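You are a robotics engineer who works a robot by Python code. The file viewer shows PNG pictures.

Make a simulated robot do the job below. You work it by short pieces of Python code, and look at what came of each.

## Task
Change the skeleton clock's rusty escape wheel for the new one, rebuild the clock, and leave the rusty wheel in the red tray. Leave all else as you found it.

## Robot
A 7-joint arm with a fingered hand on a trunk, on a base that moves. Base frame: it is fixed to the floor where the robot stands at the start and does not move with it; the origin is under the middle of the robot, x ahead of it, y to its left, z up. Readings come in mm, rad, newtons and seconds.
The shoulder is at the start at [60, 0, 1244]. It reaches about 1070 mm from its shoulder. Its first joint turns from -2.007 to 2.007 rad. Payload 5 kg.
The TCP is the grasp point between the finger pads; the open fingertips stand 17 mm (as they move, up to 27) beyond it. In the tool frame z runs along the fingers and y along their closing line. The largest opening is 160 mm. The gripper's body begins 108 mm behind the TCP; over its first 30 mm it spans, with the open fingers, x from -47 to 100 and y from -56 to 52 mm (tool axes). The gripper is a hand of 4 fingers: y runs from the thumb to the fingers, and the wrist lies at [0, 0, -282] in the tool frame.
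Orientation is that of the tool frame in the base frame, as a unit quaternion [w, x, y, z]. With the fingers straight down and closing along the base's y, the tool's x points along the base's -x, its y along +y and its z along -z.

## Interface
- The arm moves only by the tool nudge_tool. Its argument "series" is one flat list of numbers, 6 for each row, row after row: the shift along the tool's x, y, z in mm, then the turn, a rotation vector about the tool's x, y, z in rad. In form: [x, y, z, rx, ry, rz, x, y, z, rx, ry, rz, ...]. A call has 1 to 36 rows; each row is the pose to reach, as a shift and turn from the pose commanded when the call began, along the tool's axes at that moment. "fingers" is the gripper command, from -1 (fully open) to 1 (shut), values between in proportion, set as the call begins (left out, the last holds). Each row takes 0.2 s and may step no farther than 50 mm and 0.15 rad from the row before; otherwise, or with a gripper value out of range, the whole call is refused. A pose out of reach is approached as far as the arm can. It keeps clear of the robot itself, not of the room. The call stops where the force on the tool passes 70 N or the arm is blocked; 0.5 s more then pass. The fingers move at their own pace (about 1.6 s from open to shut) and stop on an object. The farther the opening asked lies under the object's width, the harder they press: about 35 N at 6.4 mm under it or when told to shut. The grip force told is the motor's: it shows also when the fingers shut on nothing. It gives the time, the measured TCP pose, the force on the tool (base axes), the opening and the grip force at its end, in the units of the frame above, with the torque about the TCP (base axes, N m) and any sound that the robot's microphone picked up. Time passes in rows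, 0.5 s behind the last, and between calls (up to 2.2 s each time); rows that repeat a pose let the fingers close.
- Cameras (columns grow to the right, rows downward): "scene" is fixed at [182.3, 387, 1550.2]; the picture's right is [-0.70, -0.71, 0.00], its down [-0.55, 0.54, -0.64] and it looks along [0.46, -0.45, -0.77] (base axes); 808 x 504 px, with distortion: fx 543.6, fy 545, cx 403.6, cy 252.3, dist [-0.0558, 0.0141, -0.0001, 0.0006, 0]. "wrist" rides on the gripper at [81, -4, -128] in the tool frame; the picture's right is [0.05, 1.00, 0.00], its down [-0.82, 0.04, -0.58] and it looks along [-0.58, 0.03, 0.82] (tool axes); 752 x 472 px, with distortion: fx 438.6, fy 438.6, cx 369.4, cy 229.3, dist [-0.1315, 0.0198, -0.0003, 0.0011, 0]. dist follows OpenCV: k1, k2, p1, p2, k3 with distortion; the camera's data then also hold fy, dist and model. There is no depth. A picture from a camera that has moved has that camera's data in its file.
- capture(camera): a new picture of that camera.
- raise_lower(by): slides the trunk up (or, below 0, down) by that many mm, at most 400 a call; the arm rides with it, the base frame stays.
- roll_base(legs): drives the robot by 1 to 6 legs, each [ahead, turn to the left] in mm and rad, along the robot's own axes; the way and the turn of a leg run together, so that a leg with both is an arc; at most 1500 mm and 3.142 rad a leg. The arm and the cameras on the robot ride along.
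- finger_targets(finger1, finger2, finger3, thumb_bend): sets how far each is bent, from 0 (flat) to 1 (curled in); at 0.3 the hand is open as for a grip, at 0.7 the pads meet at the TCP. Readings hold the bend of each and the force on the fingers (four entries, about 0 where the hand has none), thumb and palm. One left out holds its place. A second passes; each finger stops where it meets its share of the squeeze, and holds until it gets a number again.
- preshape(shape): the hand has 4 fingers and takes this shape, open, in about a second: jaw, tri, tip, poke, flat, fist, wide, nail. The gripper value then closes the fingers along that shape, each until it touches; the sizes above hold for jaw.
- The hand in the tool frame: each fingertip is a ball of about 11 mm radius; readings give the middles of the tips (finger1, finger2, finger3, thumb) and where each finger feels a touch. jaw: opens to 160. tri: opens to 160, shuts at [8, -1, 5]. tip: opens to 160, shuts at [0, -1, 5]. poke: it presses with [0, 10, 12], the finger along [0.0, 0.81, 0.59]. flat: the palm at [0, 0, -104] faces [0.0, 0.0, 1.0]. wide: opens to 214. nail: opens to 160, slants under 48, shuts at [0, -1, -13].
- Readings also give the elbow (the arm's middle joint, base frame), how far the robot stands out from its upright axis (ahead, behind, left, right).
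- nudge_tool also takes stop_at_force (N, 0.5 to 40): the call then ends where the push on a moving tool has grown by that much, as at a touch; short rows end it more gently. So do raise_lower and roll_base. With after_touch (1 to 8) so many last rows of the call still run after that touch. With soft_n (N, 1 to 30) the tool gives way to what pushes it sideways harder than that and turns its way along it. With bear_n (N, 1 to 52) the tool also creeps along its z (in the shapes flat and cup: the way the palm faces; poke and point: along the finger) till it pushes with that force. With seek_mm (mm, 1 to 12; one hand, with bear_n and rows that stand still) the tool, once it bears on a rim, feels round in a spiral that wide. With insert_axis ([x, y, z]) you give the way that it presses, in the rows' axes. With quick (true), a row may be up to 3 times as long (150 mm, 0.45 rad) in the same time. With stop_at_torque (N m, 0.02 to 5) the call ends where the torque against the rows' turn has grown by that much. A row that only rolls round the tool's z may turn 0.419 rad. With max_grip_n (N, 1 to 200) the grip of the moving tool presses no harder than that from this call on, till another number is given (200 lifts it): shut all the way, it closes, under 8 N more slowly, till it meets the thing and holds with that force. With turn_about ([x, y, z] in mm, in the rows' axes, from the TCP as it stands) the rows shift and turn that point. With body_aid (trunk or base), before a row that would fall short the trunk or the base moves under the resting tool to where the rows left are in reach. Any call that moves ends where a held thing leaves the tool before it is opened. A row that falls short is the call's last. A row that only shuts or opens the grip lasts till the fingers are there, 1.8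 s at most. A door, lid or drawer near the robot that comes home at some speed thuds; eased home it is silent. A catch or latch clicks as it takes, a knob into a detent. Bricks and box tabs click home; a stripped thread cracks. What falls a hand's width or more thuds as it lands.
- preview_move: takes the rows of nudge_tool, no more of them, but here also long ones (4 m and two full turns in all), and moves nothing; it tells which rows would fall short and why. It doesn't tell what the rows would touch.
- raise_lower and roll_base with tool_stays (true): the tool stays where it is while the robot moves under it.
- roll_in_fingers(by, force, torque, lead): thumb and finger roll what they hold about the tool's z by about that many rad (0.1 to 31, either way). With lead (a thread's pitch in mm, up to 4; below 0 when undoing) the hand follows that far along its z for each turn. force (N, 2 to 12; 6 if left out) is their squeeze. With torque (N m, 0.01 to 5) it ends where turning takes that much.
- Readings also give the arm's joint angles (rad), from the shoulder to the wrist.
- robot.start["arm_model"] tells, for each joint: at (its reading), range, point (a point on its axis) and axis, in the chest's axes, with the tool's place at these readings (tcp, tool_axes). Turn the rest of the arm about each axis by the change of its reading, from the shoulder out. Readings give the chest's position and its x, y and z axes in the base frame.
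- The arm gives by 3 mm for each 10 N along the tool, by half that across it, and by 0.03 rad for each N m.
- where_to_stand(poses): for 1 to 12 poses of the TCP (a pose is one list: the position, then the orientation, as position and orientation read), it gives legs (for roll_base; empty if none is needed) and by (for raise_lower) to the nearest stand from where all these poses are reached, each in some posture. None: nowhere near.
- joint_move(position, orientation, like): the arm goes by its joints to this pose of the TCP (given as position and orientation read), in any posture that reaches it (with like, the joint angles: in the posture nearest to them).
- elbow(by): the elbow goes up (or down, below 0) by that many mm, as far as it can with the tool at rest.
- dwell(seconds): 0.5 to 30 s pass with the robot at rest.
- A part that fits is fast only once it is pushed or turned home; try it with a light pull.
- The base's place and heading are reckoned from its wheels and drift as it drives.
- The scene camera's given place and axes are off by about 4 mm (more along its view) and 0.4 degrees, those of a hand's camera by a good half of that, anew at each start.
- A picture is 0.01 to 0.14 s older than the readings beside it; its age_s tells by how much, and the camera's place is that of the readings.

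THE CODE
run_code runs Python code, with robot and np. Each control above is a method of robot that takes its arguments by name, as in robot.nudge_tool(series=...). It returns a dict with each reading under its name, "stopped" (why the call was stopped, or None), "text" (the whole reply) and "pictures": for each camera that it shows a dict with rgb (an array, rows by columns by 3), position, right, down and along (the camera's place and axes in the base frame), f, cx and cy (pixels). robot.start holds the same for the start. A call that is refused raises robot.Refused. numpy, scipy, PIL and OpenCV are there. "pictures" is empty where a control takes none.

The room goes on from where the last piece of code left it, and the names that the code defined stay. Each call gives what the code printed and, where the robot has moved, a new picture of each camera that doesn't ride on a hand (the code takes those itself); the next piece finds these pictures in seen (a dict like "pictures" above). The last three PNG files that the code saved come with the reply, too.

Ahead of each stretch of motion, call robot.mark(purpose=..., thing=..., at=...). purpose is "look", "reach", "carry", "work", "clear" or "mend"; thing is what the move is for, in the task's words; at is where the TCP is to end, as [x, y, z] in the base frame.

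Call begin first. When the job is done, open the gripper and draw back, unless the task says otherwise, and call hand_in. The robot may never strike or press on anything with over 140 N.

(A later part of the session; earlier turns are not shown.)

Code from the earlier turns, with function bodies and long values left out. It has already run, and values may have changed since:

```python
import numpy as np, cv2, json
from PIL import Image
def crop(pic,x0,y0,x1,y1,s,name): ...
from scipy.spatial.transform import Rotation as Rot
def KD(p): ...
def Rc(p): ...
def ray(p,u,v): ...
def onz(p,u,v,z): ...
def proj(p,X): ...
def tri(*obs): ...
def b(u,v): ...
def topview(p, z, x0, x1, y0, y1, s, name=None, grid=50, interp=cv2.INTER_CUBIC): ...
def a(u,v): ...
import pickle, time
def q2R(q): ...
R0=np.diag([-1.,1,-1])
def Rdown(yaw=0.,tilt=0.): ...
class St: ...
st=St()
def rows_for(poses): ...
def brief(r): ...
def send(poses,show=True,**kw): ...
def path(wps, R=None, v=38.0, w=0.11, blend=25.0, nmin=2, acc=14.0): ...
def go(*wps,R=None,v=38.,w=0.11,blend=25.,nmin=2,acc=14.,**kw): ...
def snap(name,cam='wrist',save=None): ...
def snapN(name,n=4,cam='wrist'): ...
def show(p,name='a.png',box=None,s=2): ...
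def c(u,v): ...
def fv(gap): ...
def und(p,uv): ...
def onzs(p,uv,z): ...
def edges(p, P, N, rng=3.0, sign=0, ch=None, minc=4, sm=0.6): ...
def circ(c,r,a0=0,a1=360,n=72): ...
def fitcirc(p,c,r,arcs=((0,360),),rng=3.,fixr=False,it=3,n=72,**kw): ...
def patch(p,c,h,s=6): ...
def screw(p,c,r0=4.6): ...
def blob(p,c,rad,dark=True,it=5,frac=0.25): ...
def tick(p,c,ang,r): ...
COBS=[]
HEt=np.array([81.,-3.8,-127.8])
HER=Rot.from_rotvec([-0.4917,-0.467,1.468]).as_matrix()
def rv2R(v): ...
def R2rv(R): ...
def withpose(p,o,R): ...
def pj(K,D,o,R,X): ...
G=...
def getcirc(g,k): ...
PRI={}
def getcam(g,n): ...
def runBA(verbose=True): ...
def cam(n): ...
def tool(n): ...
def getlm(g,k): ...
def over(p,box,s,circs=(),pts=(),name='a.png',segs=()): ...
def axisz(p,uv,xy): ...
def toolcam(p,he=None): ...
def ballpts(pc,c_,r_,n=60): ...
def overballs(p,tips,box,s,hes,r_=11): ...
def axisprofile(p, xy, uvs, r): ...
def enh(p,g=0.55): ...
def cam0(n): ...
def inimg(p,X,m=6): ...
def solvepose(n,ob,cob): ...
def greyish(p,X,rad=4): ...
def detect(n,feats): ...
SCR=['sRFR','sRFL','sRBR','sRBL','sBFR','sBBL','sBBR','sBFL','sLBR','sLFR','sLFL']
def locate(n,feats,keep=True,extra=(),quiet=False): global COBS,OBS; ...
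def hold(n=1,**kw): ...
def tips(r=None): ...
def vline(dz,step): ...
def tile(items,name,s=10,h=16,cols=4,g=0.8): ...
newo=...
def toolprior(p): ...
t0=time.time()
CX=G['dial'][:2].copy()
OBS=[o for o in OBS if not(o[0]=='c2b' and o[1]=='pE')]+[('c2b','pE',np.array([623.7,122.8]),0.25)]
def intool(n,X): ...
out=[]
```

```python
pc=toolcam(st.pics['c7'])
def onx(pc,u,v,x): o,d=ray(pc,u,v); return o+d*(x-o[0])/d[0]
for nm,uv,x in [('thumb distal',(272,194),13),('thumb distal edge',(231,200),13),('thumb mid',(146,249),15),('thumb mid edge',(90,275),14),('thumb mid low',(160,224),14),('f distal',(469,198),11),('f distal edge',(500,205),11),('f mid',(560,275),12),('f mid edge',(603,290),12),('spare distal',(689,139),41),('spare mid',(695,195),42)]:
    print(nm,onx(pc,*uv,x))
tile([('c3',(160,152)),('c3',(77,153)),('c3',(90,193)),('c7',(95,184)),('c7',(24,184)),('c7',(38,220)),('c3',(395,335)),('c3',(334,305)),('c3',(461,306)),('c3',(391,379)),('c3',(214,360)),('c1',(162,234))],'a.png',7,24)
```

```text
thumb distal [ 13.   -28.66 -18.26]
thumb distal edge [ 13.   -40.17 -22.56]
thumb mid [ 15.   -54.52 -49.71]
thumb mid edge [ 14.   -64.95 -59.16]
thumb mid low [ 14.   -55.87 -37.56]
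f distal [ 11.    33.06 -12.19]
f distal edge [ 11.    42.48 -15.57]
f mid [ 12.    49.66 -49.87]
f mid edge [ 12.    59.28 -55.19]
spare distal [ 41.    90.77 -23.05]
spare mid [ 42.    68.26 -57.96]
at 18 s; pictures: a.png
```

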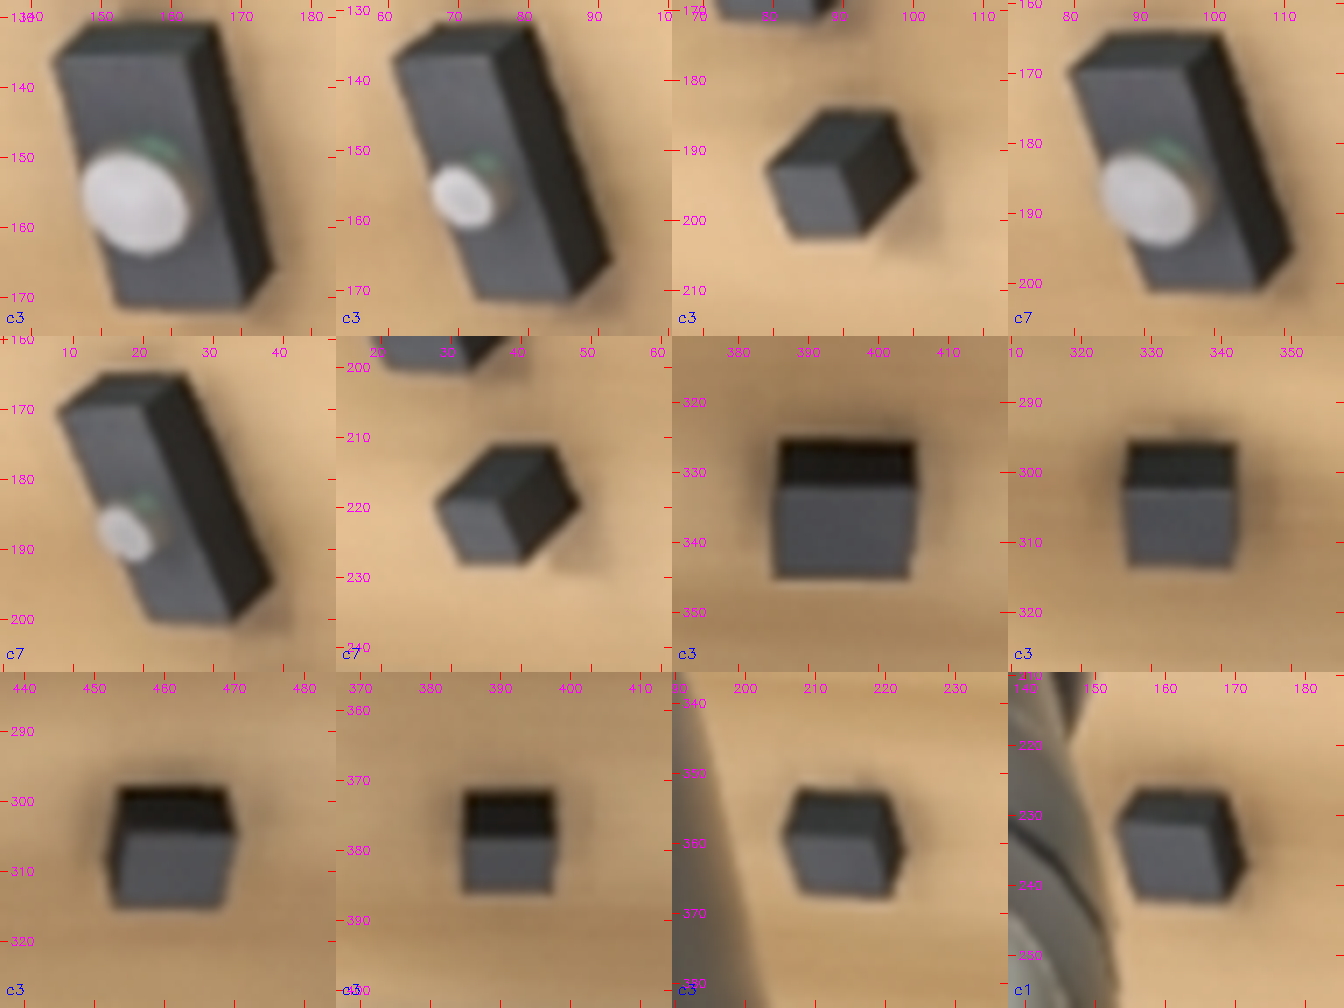

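```python
ZB=805.2
def block(n,basec,topc,tops):
    p=cam(n); B=onz(p,*basec,ZB); z=axisz(p,topc,B[:2])[0]; T=np.array([onz(p,*t,z) for t in tops]); 
    return round(z-ZB,1),T.mean(0),np.linalg.norm(np.diff(np.vstack([T,T[:1]]),axis=0),axis=1)
print('hour rest',block('c3',(174.5,165.5),(170.3,171.8),[(143.2,136.3),(161.8,136),(170.3,171.8),(152.3,171.8)]))
print('min rest',block('c3',(92,165.6),(86,171.3),[(60.6,136.6),(74.8,136),(86,171.3),(72.6,171.2)]))
print('support',block('c3',(100.6,193.6),(93,202.6),[(78.8,192),(89.3,191.6),(93,202.6),(82.6,202.6)]))
print('br centre',block('c3',(385.7,325.2),(385.4,332),[(385.4,332),(405.6,332.2),(404.4,345.4),(384.7,345.2)]))
print('br 4',block('c3',(326.6,295.6),(326,302.2),[(326,302.2),(342.4,302.3),(342,313.8),(326.4,313.6)]))
print('br 8',block('c3',(468.6,298),(470.5,304.4),[(453.6,304.3),(470.5,304.4),(468.2,315.4),(452.2,315.2)]))
print('br 12',block('c3',(384.6,371.4),(384.5,377.7),[(384.5,377.7),(398,377.7),(397.5,386.3),(384.3,386.2)]))
print('dial L',block('c3',(207.4,352.3),(205.2,358.2),[(205.2,358.2),(218.6,358.5),(220.8,368),(207.8,367.5)]))
print('dial F',block('c1',(155.8,226.3),(152.9,231.2),[(152.9,231.2),(166,231.4),(168.5,242.8),(155.6,242.4)]))
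print('G',block('c1',(544,201.6),(546.8,206),[(546.8,206),(558,206.6),(554.4,216.6),(543.8,216.2)]))
print('G pin top',axisz(cam('c1'),(553.3,216.3),block('c1',(544,201.6),(546.8,206),[(546.8,206),(558,206.6),(554.4,216.6),(543.8,216.2)])[1][:2]))
p=cam('c3')
for k,r_ in (('pH',4.3),('pM',2.4)): print(k,fitcirc(p,G['L'+k],r_,sign=-1)[:2])
```

```text
hour rest (np.float64(7.8), array([ 551.14, -156.57,  812.95]), array([11.48, 23.31, 11.57, 23.26]))
min rest (np.float64(7.5), array([ 547.4 , -211.31,  812.73]), array([ 9.75, 23.78,  9.41, 23.47]))
support (np.float64(10.7), array([ 576.19, -212.97,  815.92]), array([7.61, 8.21, 7.53, 7.95]))
br centre (np.float64(7.0), array([717.51, -17.22, 812.23]), array([15.74, 15.88, 15.8 , 15.86]))
br 4 (np.float64(6.9), array([681.43, -62.17, 812.1 ]), array([12.05, 12.16, 11.72, 12.04]))
br 8 (np.float64(6.8), array([687.31,  32.33, 812.01]), array([12.66, 11.75, 12.27, 11.62]))
br 12 (np.float64(6.6), array([775.73, -20.78, 811.81]), array([11.69, 12.8 , 11.69, 12.64]))
dial L (np.float64(6.4), array([ 747.04, -172.86,  811.59]), array([11.85, 13.19, 11.68, 12.92]))
dial F (np.float64(6.8), array([ 672.4 , -209.8 ,  812.04]), array([11.58, 11.96, 11.56, 11.79]))
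G (np.float64(6.6), array([650.43, 109.78, 811.81]), array([9.38, 9.57, 8.96, 9.7 ]))
G pin top (np.float64(818.5584394975722), np.float64(0.2505428982744735), np.float64(365.4807206817629))
pH (array([ 550.98, -156.45,  816.3 ]), np.float64(4.499826374714811))
pM (array([ 547.48, -211.31,  816.19]), np.float64(2.7441494292267974))
at 18 s; pictures: none, as the robot has not moved
```

```python
def Rg(yaw,roll=0.): return Rot.from_euler('z',yaw,degrees=True).as_matrix()@Rot.from_euler('x',roll,degrees=True).as_matrix()@R0
def tcp_for(X,held,R): return np.array(X,float)-R@np.array(held,float)
capH=np.array([-0.5,-0.65,7.3]); BC=np.array([717.5,-17.2,812.2])
tg=tcp_for(BC+[0,0,16],capH,st.R)
robot.mark(purpose='carry',thing="the clock's centre cap",at=list(tg-[0,0,13]))
r=go([690,-12,910],tg,blend=60)
p=snapN('k1'); p=locate('k1',SCR); show(p,'a.png')
```

```text
t 20.2 stop None | pos [716.0, -15.7, 835.4] cmd [717.06 -16.51 835.5 ] d [-1.06  0.81 -0.1 ] drot [ 2. -0.  0.] | F [0.1, 0.0, -1.1] T [-0.01, 0.02, 0.04] gap 10.8 gf 12.2 ff [0.0, 9.7, 0.0, 0.0, 9.4, 0.0]
    touch: [-, [-0.6, 5.4, 4.4], -, [-0.1, -6.8, 2.0]] / joints allow a turn about the tool's z of: [5.585, -1.571]
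k1 tool [716.38 -16.31 835.99] -cmd [-0.68  0.2   0.49] rot [ 1.24 -1.2   1.1 ] sd [0.3  0.24 0.42] | used {'sBBL': 0.6, 'sLBR': 0.2} bad []
at 20 s; pictures: scene, a.png
```

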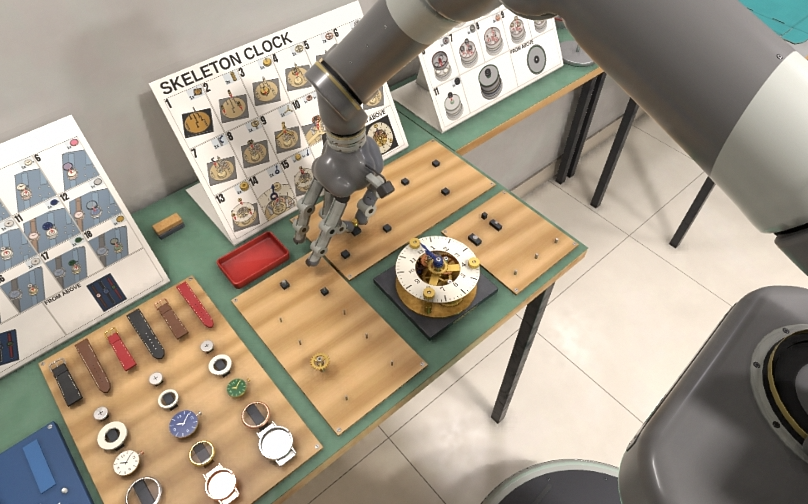

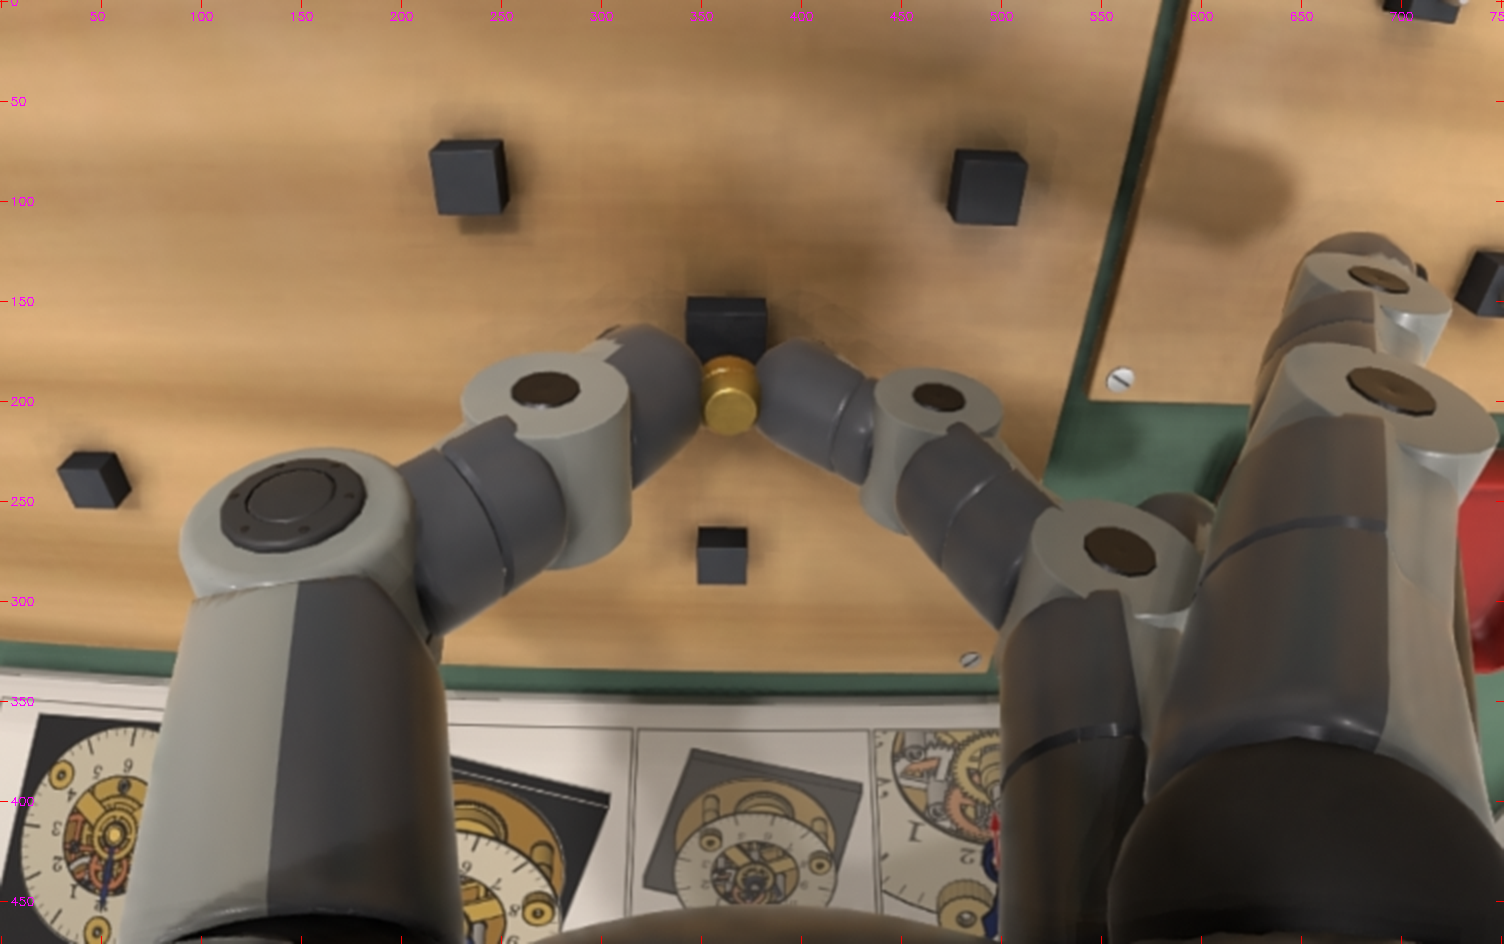

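```python
BLK={'b4':(12,12,7),'b8':(12,12,7),'b12':(12,12,7),'bC':(16,16,7),'bdL':(12,12,7),'bdF':(12,12,7),'bdR':(12,12,7),'bS':(8,8,10.7)}
for k,v in {'b4':(681.4,-62.2),'b8':(687.3,32.3),'b12':(775.7,-20.8),'bC':(717.5,-17.2),'bdL':(747,-172.9),'bdF':(672.4,-209.8),'bdR':(741.6,-256),'bS':(576.2,-213)}.items(): G['L'+k]=np.r_[v,ZB+BLK[k][2]]
BYAW=np.radians(-3.6)
def blockobs(p,k):
    c_=G['L'+k]; a_,b_,h=BLK[k]; Rz=rv2R([0,0,BYAW])
    V=np.array([c_+Rz@np.array([sx*a_/2,sy*b_/2,-sz*h]) for sx in(-1,1) for sy in(-1,1) for sz in(0,1)])
    if not all(inimg(p,v,5) for v in V): return None
    H=cv2.convexHull(proj(p,V).astype(np.float32))[:,0]; M=cv2.moments(H); cm=np.array([M['m10'],M['m01']])/M['m00']; off=np.zeros(2)
    g=p['rgb'][...,0].astype(np.float32); S=4
    for it in range(3):
        x0,y0=np.floor(H.min(0)+off-6).astype(int); x1,y1=np.ceil(H.max(0)+off+6).astype(int); x0=max(x0,0); y0=max(y0,0)
        sub=p['rgb'][y0:y1,x0:x1].astype(np.float32); sub=cv2.resize(sub,None,fx=S,fy=S,interpolation=cv2.INTER_LINEAR); ch=sub[...,0]-sub[...,2]*0.6
        m=np.zeros(ch.shape,np.uint8); cv2.fillConvexPoly(m,(((H+off-[x0,y0])+.5)*S-.5).round().astype(np.int32),1)
        big=cv2.dilate(m,np.ones((8*S+1,8*S+1),np.uint8)) if it==0 else cv2.dilate(m,np.ones((5*S+1,5*S+1),np.uint8)); ring=(big>0)&(cv2.dilate(m,np.ones((3*S+1,3*S+1),np.uint8))==0)
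        if ring.sum()<10: return None
        th=(np.percentile(ch[ring],35)+np.median(ch[m>0]))/2; dk=((ch<th)&(big>0)).astype(np.uint8); Mo=cv2.moments(dk)
        if Mo['m00']<1: return None
        off=(np.array([Mo['m10'],Mo['m01']])/Mo['m00']+.5)/S-.5+[x0,y0]-cm
    ratio=Mo['m00']/S/S/M['m00']
    if abs(ratio-1)>0.12 or (dk[ring].mean()>0.05): return None
    return proj(p,c_)+off
_detect=detect
def detect(n,feats):
    ob,cob=_detect(n,[k for k in feats if k not in BLK]); p=cam(n)
    for k in feats:
        if k in BLK:
            uv=blockobs(p,k)
            if uv is not None: ob.append((k,uv,0.3))
    return ob,cob
for n in ['w0','c1','c2b','c3','c4','c5','c7','k1']:
    p=cam(n); d={}
    for k in BLK:
        uv=blockobs(p,k)
        if uv is not None: d[k]=np.round(uv-proj(p,G['L'+k]),1).tolist(); OBS.append((n,k,uv,0.3))
    print(n,d)
```

```text
w0 {'bdL': [0.5, -0.1], 'bdF': [0.5, -0.5], 'bdR': [0.4, -0.2], 'bS': [-0.3, -0.3]}
c1 {'b4': [-0.1, -0.3], 'b8': [0.3, -0.1], 'b12': [0.2, -0.3], 'bC': [0.4, -0.3], 'bdL': [0.2, -0.3], 'bdF': [0.3, -0.4], 'bS': [0.0, 0.2]}
c2b {'b4': [-0.2, -0.2], 'b8': [0.2, -0.3], 'b12': [0.1, -0.4], 'bC': [0.1, -0.4], 'bdL': [0.2, -0.4], 'bS': [-0.1, 0.2]}
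c3 {'b4': [-0.1, -0.4], 'b8': [0.4, -0.3], 'b12': [0.2, -0.5], 'bC': [0.2, -0.4], 'bdL': [0.4, -0.5], 'bS': [0.1, 0.1]}
c4 {'b4': [-0.1, -0.2], 'b8': [0.4, -0.0], 'b12': [0.3, -0.2], 'bC': [0.2, -0.3], 'bS': [0.1, 0.2]}
c5 {'b4': [0.0, -0.3], 'b8': [0.5, -0.1], 'b12': [0.3, -0.2], 'bC': [0.3, -0.2], 'bS': [0.1, 0.2]}
c7 {'b4': [-0.3, -0.1], 'b8': [0.2, -0.1], 'b12': [0.0, -0.2], 'bC': [0.3, -0.2], 'bS': [0.1, 0.0]}
k1 {'b4': [-1.6, 0.4], 'b8': [0.2, -0.2], 'b12': [-0.8, 0.4], 'bdL': [-1.8, 0.4]}
at 20 s; pictures: none, as the robot has not moved
```

```python
from scipy.sparse import lil_matrix
def depkeys(n,k):
    ks=['s0'] if n=='s0' else ['he','T'+n]
    if k in('dial_i','dial_o') or (k[0]=='t' and k[1:].isdigit()): ks+=['dial']
    elif k in('n12','n4','n8'): ks+=['L'+k,'nut']
    elif 'C'+k in G: ks+=['C'+k]
    elif k[0]=='s': ks+=['L'+k,'zs']
    else: ks+=['L'+k]
    return ks
def runBA(verbose=(),iters=8):
    cams=sorted({o[0] for o in OBS}|{o[0] for o in COBS})
    for n in cams:
        PRI[n]=toolprior(st.pics[n]) if n!='s0' else (None,Rc(st.pics[n]))
        if n!='s0': G.setdefault('T'+n,np.zeros(6))
    for n,k,uv,s in OBS:
        if k[0]=='s': G.setdefault('L'+k,onz(cam(n),*uv,805.5)[:2])
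    keys=list(G); off={}; o=0
    for k in keys: off[k]=o; o+=len(G[k])
    N=o; KDs={n:KD(st.pics[n]) for n in cams}; UN=[und(st.pics[n],E) for n,k,E,s in COBS]
    def rp(n,k,uv,cm): return pj(*KDs[n],*cm,getlm(G,k))[0]-uv
    def rc(n,k,U,cm):
        o,R=cm; cc,rr=getcirc(G,k); dd=U@R.T; t=(cc[2]-o[2])/dd[:,2]; X=o+dd*t[:,None]; return (np.linalg.norm(X[:,:2]-cc[:2],axis=1)-rr)/t*KDs[n][0][0,0]
    for it in range(iters):
        A=np.eye(N)/15.**2; b_=np.zeros(N); cost=0; big={}; cms={}
        for n in cams:
            cms[n]={None:getcam(G,n)}
            for kk in (['s0'] if n=='s0' else ['he','T'+n]):
                for j in range(6): G[kk][j]+=1e-3; cms[n][kk,j]=getcam(G,n); G[kk][j]-=1e-3
        items=[(n,k,uv,s,rp) for n,k,uv,s in OBS]+[(n,k,U,s,rc) for (n,k,E,s),U in zip(COBS,UN)]
        for n,k,dat,s,fn in items:
            e=fn(n,k,dat,cms[n][None]); J=[];idx=[]
            for kk in depkeys(n,k):
                for j in range(len(G[kk])):
                    if (kk,j) in cms[n]: J.append((fn(n,k,dat,cms[n][kk,j])-e)/1e-3)
                    else: G[kk][j]+=1e-4; J.append((fn(n,k,dat,cms[n][None])-e)/1e-4); G[kk][j]-=1e-4
                    idx.append(off[kk]+j)
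            J=np.array(J).T/s; z=e/s; wt=1/(1+(z@z)/6)*np.ones(2) if fn is rp else 1/(1+z*z/4)
            if fn is rp and np.linalg.norm(e)>0.9: big[n,k]=np.round(e,1).tolist()
            A[np.ix_(idx,idx)]+=J.T@(J*wt[:,None]); b_[idx]-=J.T@(wt*z); cost+=float(wt@(z*z))
        pri={'he':[2,2,2.5,4,4,4],'s0':[4,4,5,7,7,7]}; pri.update({'T'+n:[.7,.7,.7,1.7,1.7,1.7] for n in cams if n!='s0'})
        for kk,sg in pri.items():
            for j in range(6): i=off[kk]+j; A[i,i]+=1/sg[j]**2; b_[i]-=G[kk][j]/sg[j]**2
        for kk,j,val,sg in FIX: i=off[kk]+j; A[i,i]+=1/sg**2; b_[i]-=(G[kk][j]-val)/sg**2
        dx=np.linalg.solve(A,b_)
        for kk in keys: G[kk]=G[kk]+dx[off[kk]:off[kk]+len(G[kk])]
        if np.abs(dx).max()<0.02: break
    sd=np.sqrt(np.diag(np.linalg.inv(A)))
    for kk in verbose: print(kk,G[kk],'+-',sd[off[kk]:off[kk]+len(G[kk])])
    print('it',it,'cost',round(cost,1),'big',big)
FIX=[]
for k in G: G[k]=np.array(G[k],float)
t0=time.time(); runBA(['he','dial','nut','zs']+['L'+k for k in BLK]); print(time.time()-t0)
print(tool('k1')[0]-st.pics['k1']['cmd'][0])
```

```text
he [ 1.43  0.69 -4.47 -2.03 -3.01 -1.25] +- [1.41 1.49 1.46 0.87 0.94 1.67]
dial [529.31 -32.95 858.26  -0.09  36.31  67.64  60.54] +- [1.43 1.48 1.58 0.   0.09 0.16 0.15]
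nut [868.21] +- [1.59]
zs [805.93] +- [1.63]
Lb4 [681.44 -62.54 812.18] +- [1.51 1.49 1.63]
Lb8 [687.18  32.38 812.43] +- [1.5  1.5  1.63]
Lb12 [775.61 -20.94 812.28] +- [1.69 1.52 1.7 ]
LbC [717.44 -17.21 812.24] +- [1.8  1.5  1.82]
LbdL [ 746.28 -172.73  812.78] +- [1.6  1.55 1.64]
LbdF [ 671.82 -209.66  812.51] +- [1.58 1.55 1.68]
LbdR [ 741.65 -255.81  812.29] +- [12.2   1.86  8.83]
LbS [ 576.32 -213.45  815.99] +- [1.49 1.53 1.62]
it 4 cost 147.9 big {}
1.9785358905792236
[-0.43  0.49 -0.2 ]
at 20 s; pictures: none, as the robot has not moved
```

```python
B4=G['Lb4'].copy()
tg=tcp_for(B4+[0,0,9],capH,st.R); print(tg)
robot.mark(purpose='carry',thing="the clock's centre cap",at=list(tg-[0,0,5.5]))
r=go([tg[0],tg[1],838],tg,blend=12,v=22)
p=snapN('k2'); p=locate('k2',SCR+list(BLK)); show(enh(p,.7),'a.png',(280,120,450,260),6)
t,R=tool('k2'); print('cap bottom at',t+R@capH)
```

```text
[681.   -61.85 828.48]
t 21.6 stop None | pos [680.1, -61.4, 828.7] cmd [681.   -61.85 828.48] d [-0.9   0.45  0.22] drot [-4. -2.  0.] | F [-0.6, 0.2, -0.5] T [-0.04, 0.0, 0.01] gap 10.8 gf 11.5 ff [0.0, 9.6, 0.1, 0.1, 9.4, 0.0]
    touch: [-, [0.5, 5.2, 4.2], -, [-0.4, -7.1, 1.6]] / joints allow a turn about the tool's z of: [5.76, -1.571]
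k2 tool [679.54 -61.37 828.64] -cmd [-1.47  0.48  0.17] rot [-3.15  0.65  0.64] sd [0.18 0.17 0.25] | used {'sBFL': 0.3, 'b8': 0.4, 'b12': 0.1} bad []
cap bottom at [679.97 -62.08 821.35]
at 22 s; pictures: scene, a.png
```

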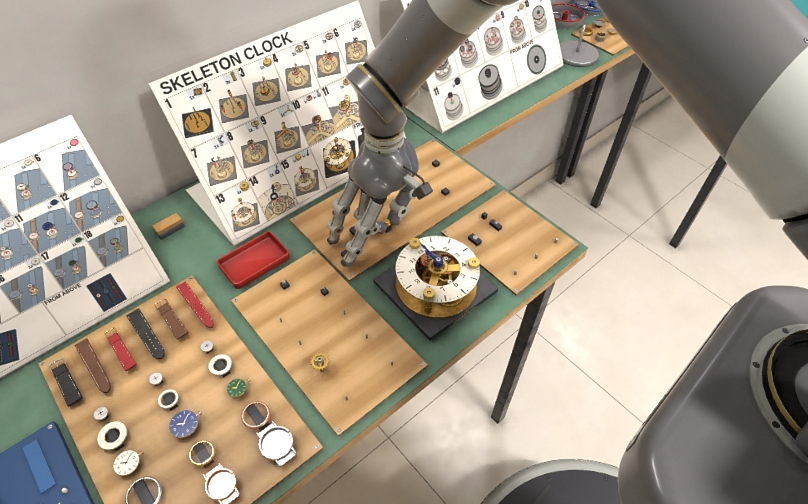

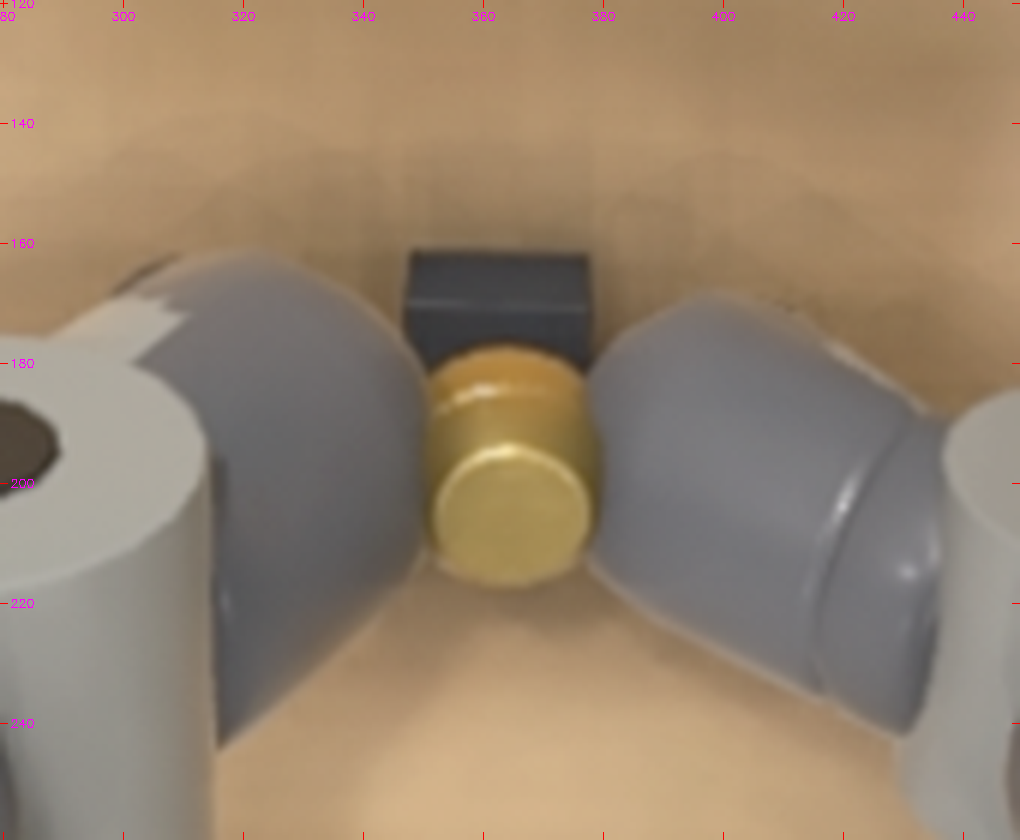

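```python
P0=st.p.copy()
pp=[(P0+[0.6,-0.2,-1.5],st.R),(P0+[1.1,-0.3,-3],st.R)]+[(P0+[1.1,-0.3,-3-0.5*k],st.R) for k in range(1,15)]
r=send(pp,stop_at_force=2)
p=snapN('k3'); 
st.pics['k3']['cmd']=(np.array(r['position']),st.R.copy())
p=locate('k3',SCR+list(BLK)); show(enh(p,.7),'a.png',(280,120,450,260),6)
t,R=tool('k3'); print('cap bottom at',t+R@capH,tips())
```

```text
t 23.9 stop stopped in row 9: the force on the tool changed by as much as was asked; the commanded pose now lies on the row's line, as far along as the tool got | pos [681.0, -61.0, 823.1] cmd [682.1  -62.15 818.48] d [-1.1   1.15  4.62] drot [-4. -2.  0.] | F [0.2, 0.0, 0.6] T [-0.01, 0.01, -0.06] gap 10.1 gf 11.7 ff [0.0, 9.7, 0.0, 0.0, 10.0, 0.0]
    touch: [-, [0.2, 6.0, 4.6], -, [-0.2, -6.3, 2.5]] / joints allow a turn about the tool's z of: [5.76, -1.571] / stopped in row 9: the force on the tool changed by as much as was asked; the commanded pose now lies on the row's line, as far along as the tool got
k3 tool [681.24 -61.91 823.63] -cmd [ 0.24 -0.91  0.53] rot [-3.05 -0.3   0.25] sd [0.18 0.17 0.24] | used {'sBFL': 0.3, 'b8': 0.7, 'b12': 0.0} bad []
cap bottom at [681.68 -62.63 816.34] ([0.5, 13.2, 5.5], [-0.3, -16.2, 3.2])
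at 24 s; pictures: scene, a.png
```

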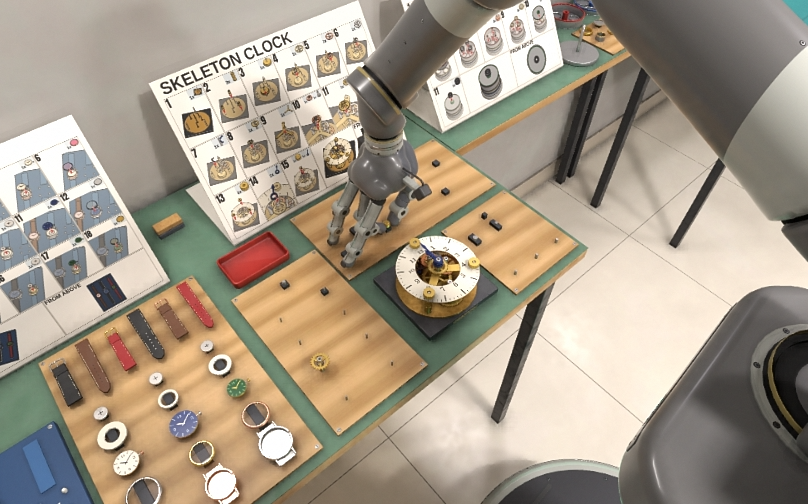

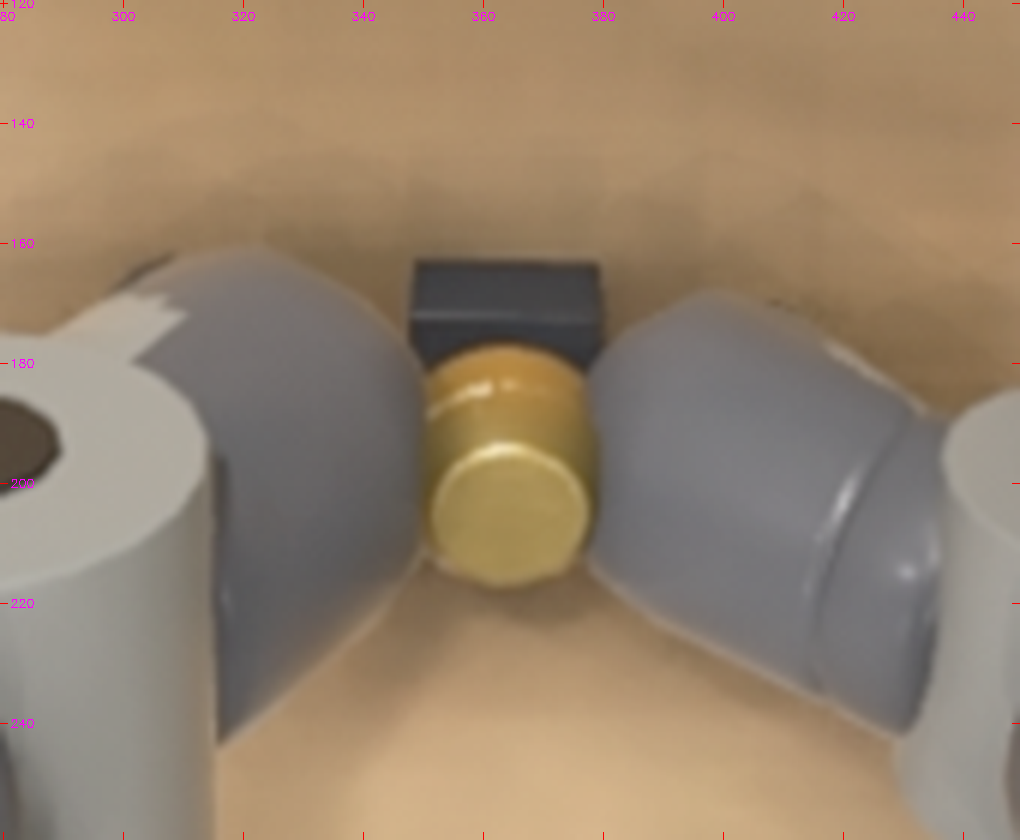

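```python
st.p=np.array([682.1,-62.15,823.4])
robot.mark(purpose='clear',thing="the clock's centre cap",at=[682,-62,860])
r=hold(1,fingers=fv(24)); print(tips())
p=snapN('k4'); p=locate('k4',SCR+list(BLK)); show(enh(p,.7),'a.png',(280,120,450,260),6)
```

```text
t 25.4 stop None | pos [680.9, -61.2, 823.0] cmd [682.1  -62.15 823.4 ] d [-1.2   0.95 -0.4 ] drot [-4. -2.  0.] | F [0.4, -0.1, -0.8] T [0.01, 0.0, 0.01] gap 24.6 gf 0.2 ff [0.1, 0.0, 0.1, 0.0, 0.1, 0.1]
    mean force: [-0.05, 0.07, 0.88] / joints allow a turn about the tool's z of: [5.76, -1.571]
([0.2, 16.9, 3.9], [0.3, -24.0, 3.1])
k4 tool [681.56 -61.84 823.86] -cmd [-0.54  0.31  0.46] rot [-2.8  -0.27 -0.28] sd [0.16 0.15 0.24] | used {'sBFL': 0.2, 'sLBR': 0.2, 'b8': 0.1, 'b12': 0.0} bad []
at 25 s; pictures: scene, a.png
```

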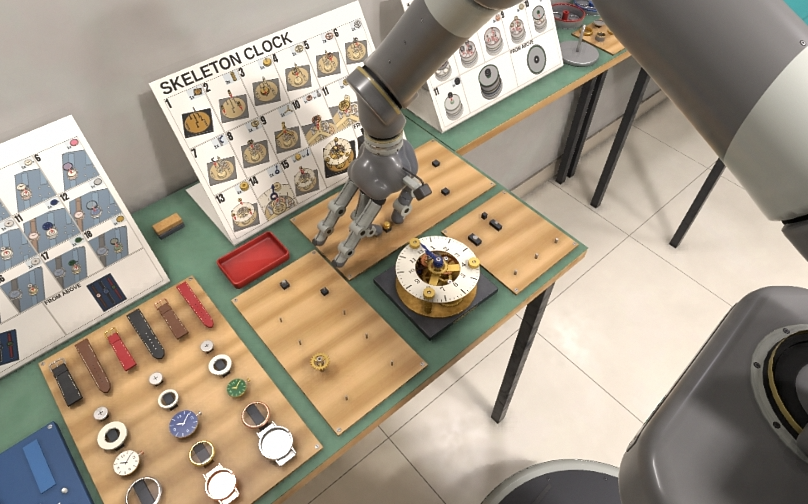

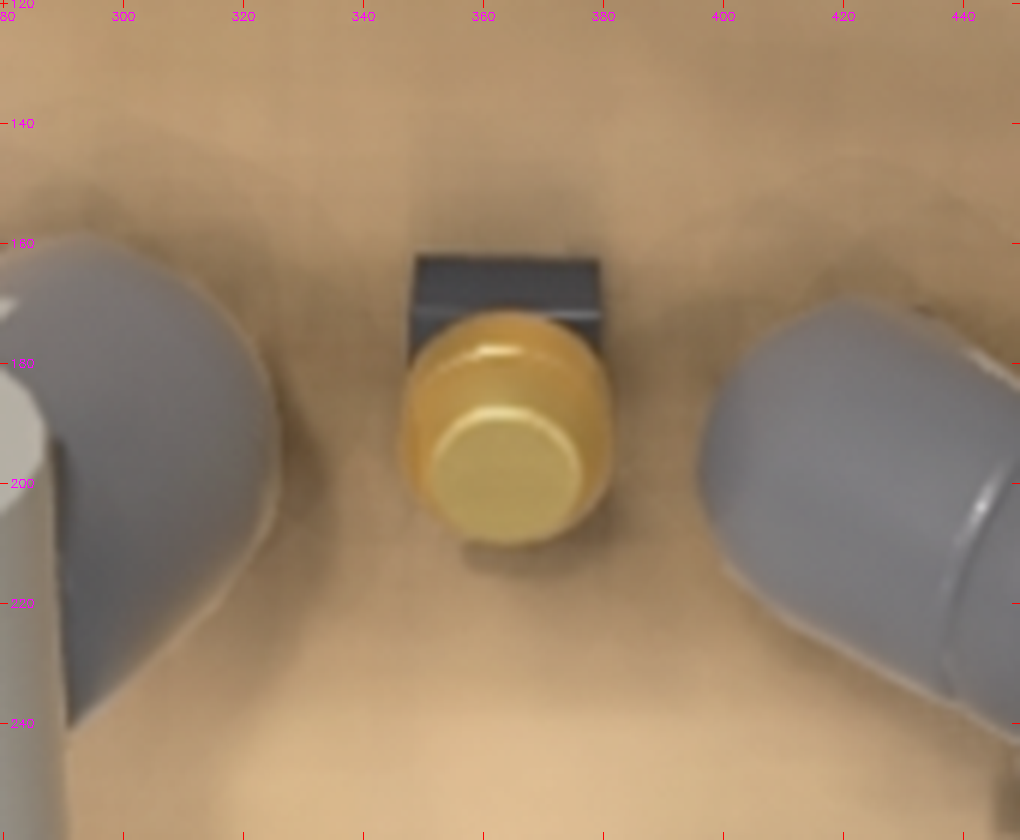

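```python
st.yaw=-5.3; st.roll=0.
def path2(wps,yaw=None,roll=None,v=38.,w=0.14,blend=25.,nmin=2,acc=14.,win=(0,1),pitch=None):
    yaw=st.yaw if yaw is None else yaw; roll=st.roll if roll is None else roll
    pitch=st.pitch if pitch is None else pitch
    ang=np.radians(np.linalg.norm([yaw-st.yaw,roll-st.roll,pitch-st.pitch]))
    n=int(max(nmin,np.ceil(ang*1.15/w/(win[1]-win[0]))))
    pp=path(wps,st.R,v,1,blend,n,acc); n=len(pp)
    t=np.linspace(0,1,401); vel=np.clip(np.minimum(t,1-t)/0.13,0,1); s=np.cumsum(vel); s=(s-s[0])/(s[-1]-s[0]); out=[]
    for k,(p,_) in enumerate(pp):
        f=np.interp(((k+1)/n-win[0])/(win[1]-win[0]),t,s)
        out.append((p,Rg(st.yaw+f*(yaw-st.yaw),st.roll+f*(roll-st.roll),st.pitch+f*(pitch-st.pitch))))
    return out,yaw,roll,pitch
def Rg(yaw,roll=0.,pitch=0.): return Rot.from_euler('z',yaw,degrees=True).as_matrix()@Rot.from_euler('x',roll,degrees=True).as_matrix()@Rot.from_euler('y',pitch,degrees=True).as_matrix()@R0
st.pitch=0.
def go(*wps,yaw=None,roll=None,pitch=None,v=38.,w=0.14,blend=25.,nmin=2,acc=14.,win=(0,1),tail=0,**kw):
    pp,yaw,roll,pitch=path2(wps,yaw,roll,v,w,blend,nmin,acc,win,pitch); pp+=[pp[-1]]*tail
    r=send(pp,**kw); st.yaw,st.roll,st.pitch=yaw,roll,pitch
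    return r
CX=G['dial'][:2].copy(); print(CX)
robot.mark(purpose='reach',thing="the clock's minute hand",at=[CX[0],CX[1],886])
wps=[[682,-62,900],[CX[0]+8,CX[1]-2,925],[CX[0],CX[1]-1,912]]
pp=path2(wps,-185.3,1.5,blend=35,win=(0.1,1))[0]; print(len(pp),robot.preview_move(series=rows_for(pp))['text'])
r=go(*wps,yaw=-185.3,roll=1.5,blend=35,win=(0.1,1),fingers=fv(26)); print(r['joint angles'])
p=snapN('m1'); 
FALL=['dial','n12','n4','n8','pH','pM','pE','pD','pF','pR3']+SCR+[k for k in BLK if k!='b4']
p=locate('m1',FALL); show(p,'a.png')
```

```text
[529.31 -32.95]
29 would fall short: row 29 (row 29: joint 7 at its end (1 is at the shoulder); short by 1.0 mm and 1.03 rad; another posture of the arm reaches the last pose; with body_aid the robot looks for a place from which the rows are in reach)
fingertips at the last pose, as now bent (base frame): [[548.0, -157.0, 926.0], [527.0, -51.0, 908.0], [488.0, -152.0, 927.0], [531.0, -10.0, 908.0]]
t 31.8 stop None | pos [529.3, -35.1, 911.4] cmd [529.31 -33.95 912.  ] d [-0.01 -1.15 -0.6 ] drot [ 0.  1. -4.] | F [1.0, -0.4, 0.4] T [0.0, -0.04, 0.0] gap 25.8 gf 0.0 ff [0.2, 0.0, 0.0, 0.1, 0.1, 0.0]
    joints allow a turn about the tool's z of: [2.793, -5.236]
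[-0.513, 0.777, -0.672, 2.047, 0.637, 0.7, 0.761]
m1 tool [530.45 -34.25 911.44] -cmd [ 1.14 -0.3  -0.56] rot [ 1.3  -1.16  2.61] sd [0.06 0.05 0.07] | used {'t1': 0.3, 't2': 0.2, 't3': 0.2, 't5': 0.2, 't6': 0.2, 't9': 0.1, 't10': 0.2, 't11': 0.5, 'n12': 0.4, 'pH': 0.8, 'pM': 0.2, 'pF': 0.1, 'pR3': 0.3, 'bS': 0.2, 'dial_i': 0.3, 'dial_o': 0.2} bad ['sRFR']
at 32 s; pictures: scene, a.png
```

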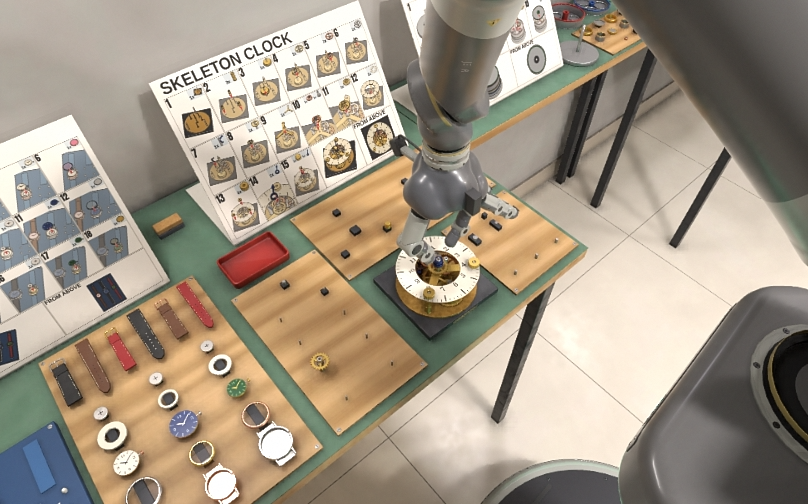

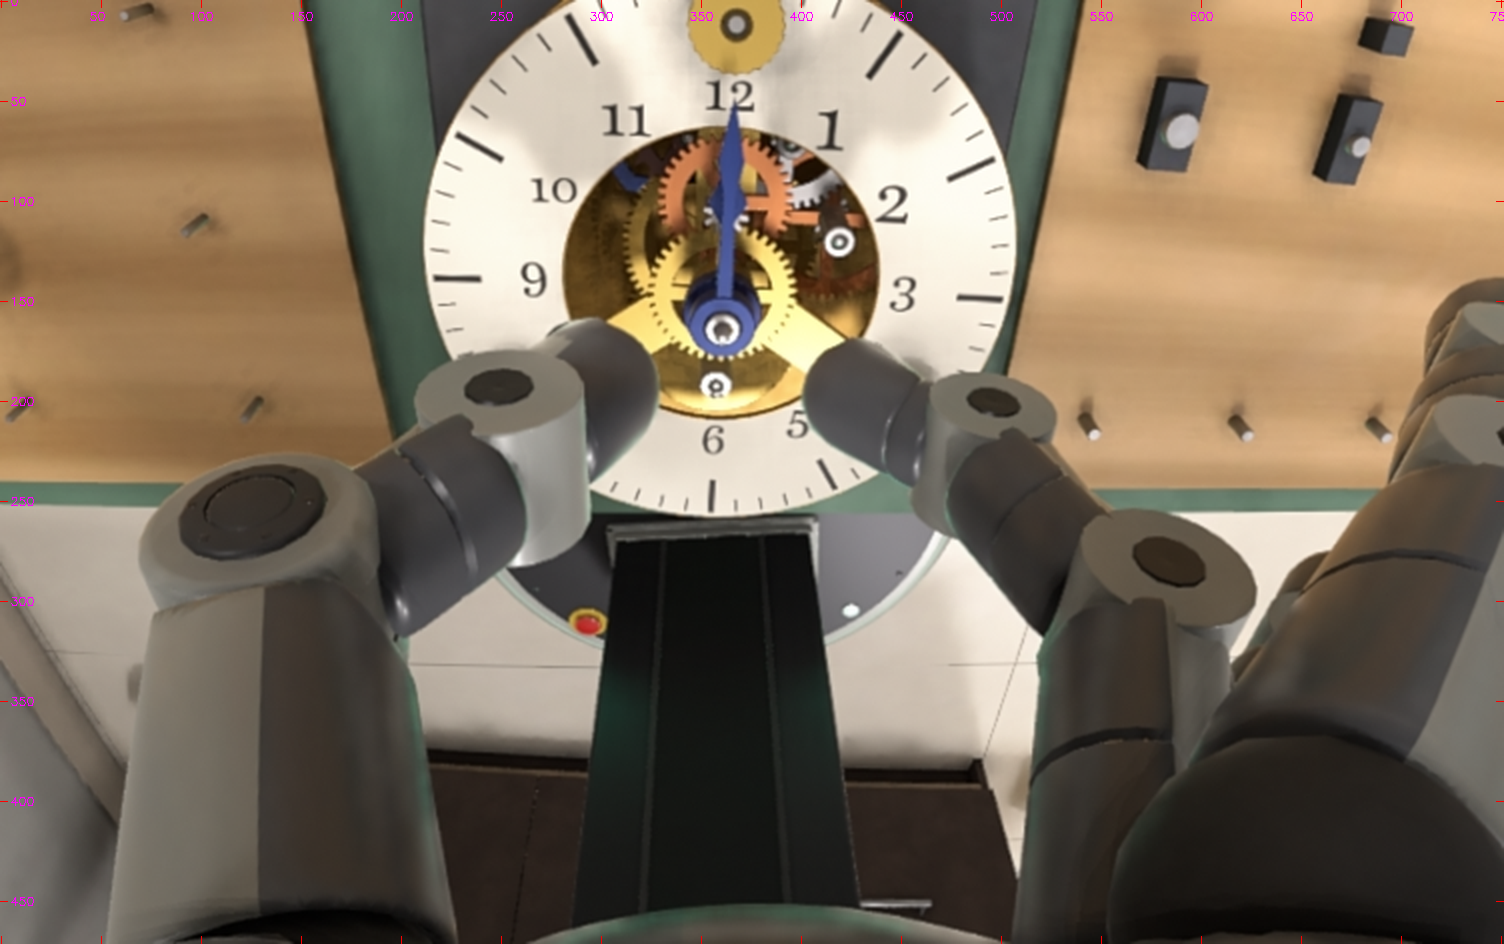

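```python
def rows_for(poses):
    out=[]; prev=np.zeros(3)
    for p,R in poses:
        rv=Rot.from_matrix(st.R.T@R).as_rotvec(); a=np.linalg.norm(rv)
        if a>1e-6:
            alt=rv*(1-2*np.pi/a)
            if np.linalg.norm(alt-prev)<np.linalg.norm(rv-prev): rv=alt
        prev=rv; out+=list(st.R.T@(np.array(p)-st.p))+list(rv)
    return [float(x) for x in out]
p=cam('m1')
for k,uv in [('pR2',(623.5,217)),('pR1',(692.5,218))]:
    OBS.append(('m1',k,blob(p,onz(p,*uv,815.3),3,dark=False),0.3))
runBA(['he','dial','nut','zs','Ln12','Ln4','Ln8','LpH','LpM','LpR1','LpR2','LpR3','LpE','LpF','LpD','Lb4'])
CX=G['dial'][:2].copy(); ZB=G['zs'][0]-0.3
p=cam('m1'); print(tool('m1')[0]-st.p)
cs=[((*CX,880),7.4),((*CX,875),7.4),((*CX,874),8.4),((*CX,869),8.4),((*CX,884),1.4),((*CX,880),3.2)]
Image.fromarray(np.hstack([over(enh(p,.7),(335,120,390,190),13,cs,name=None),show(enh(p,.7),None,(335,120,390,190),13)])).save('a.png')
show(enh(p,.7),'b.png',(280,40,450,215),7)
```

```text
he [ 1.88  0.84 -4.26 -1.95 -2.57 -1.6 ] +- [0.4  0.38 1.4  0.7  0.82 1.56]
dial [528.8  -32.68 857.98  -0.09  36.29  67.63  60.53] +- [0.36 0.36 1.48 0.   0.07 0.13 0.12]
nut [867.79] +- [1.48]
zs [805.43] +- [1.51]
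Ln12 [586.48 -38.14] +- [0.38 0.36]
Ln4 [491.35 -76.98] +- [0.38 0.39]
Ln8 [500.2   17.82] +- [0.38 0.39]
LpH [ 550.04 -156.93  816.02] +- [0.41 0.43 1.51]
LpM [ 546.55 -211.78  816.1 ] +- [0.45 0.49 1.51]
LpR1 [ 445.31 -260.1   815.33] +- [0.53 0.57 1.52]
LpR2 [ 448.93 -205.46  815.23] +- [0.49 0.51 1.52]
LpR3 [ 452.53 -150.53  815.01] +- [0.44 0.47 1.51]
LpE [536.67 116.62 817.37] +- [0.51 0.6  1.65]
LpF [594.87 113.21 816.73] +- [0.47 0.51 1.54]
LpD [474.97 120.77 816.92] +- [0.49 0.68 1.75]
Lb4 [680.93 -62.32 811.82] +- [0.5  0.41 1.52]
it 2 cost 180.0 big {}
[ 0.12  0.2  -0.6 ]
at 32 s; pictures: a.png, b.png
```

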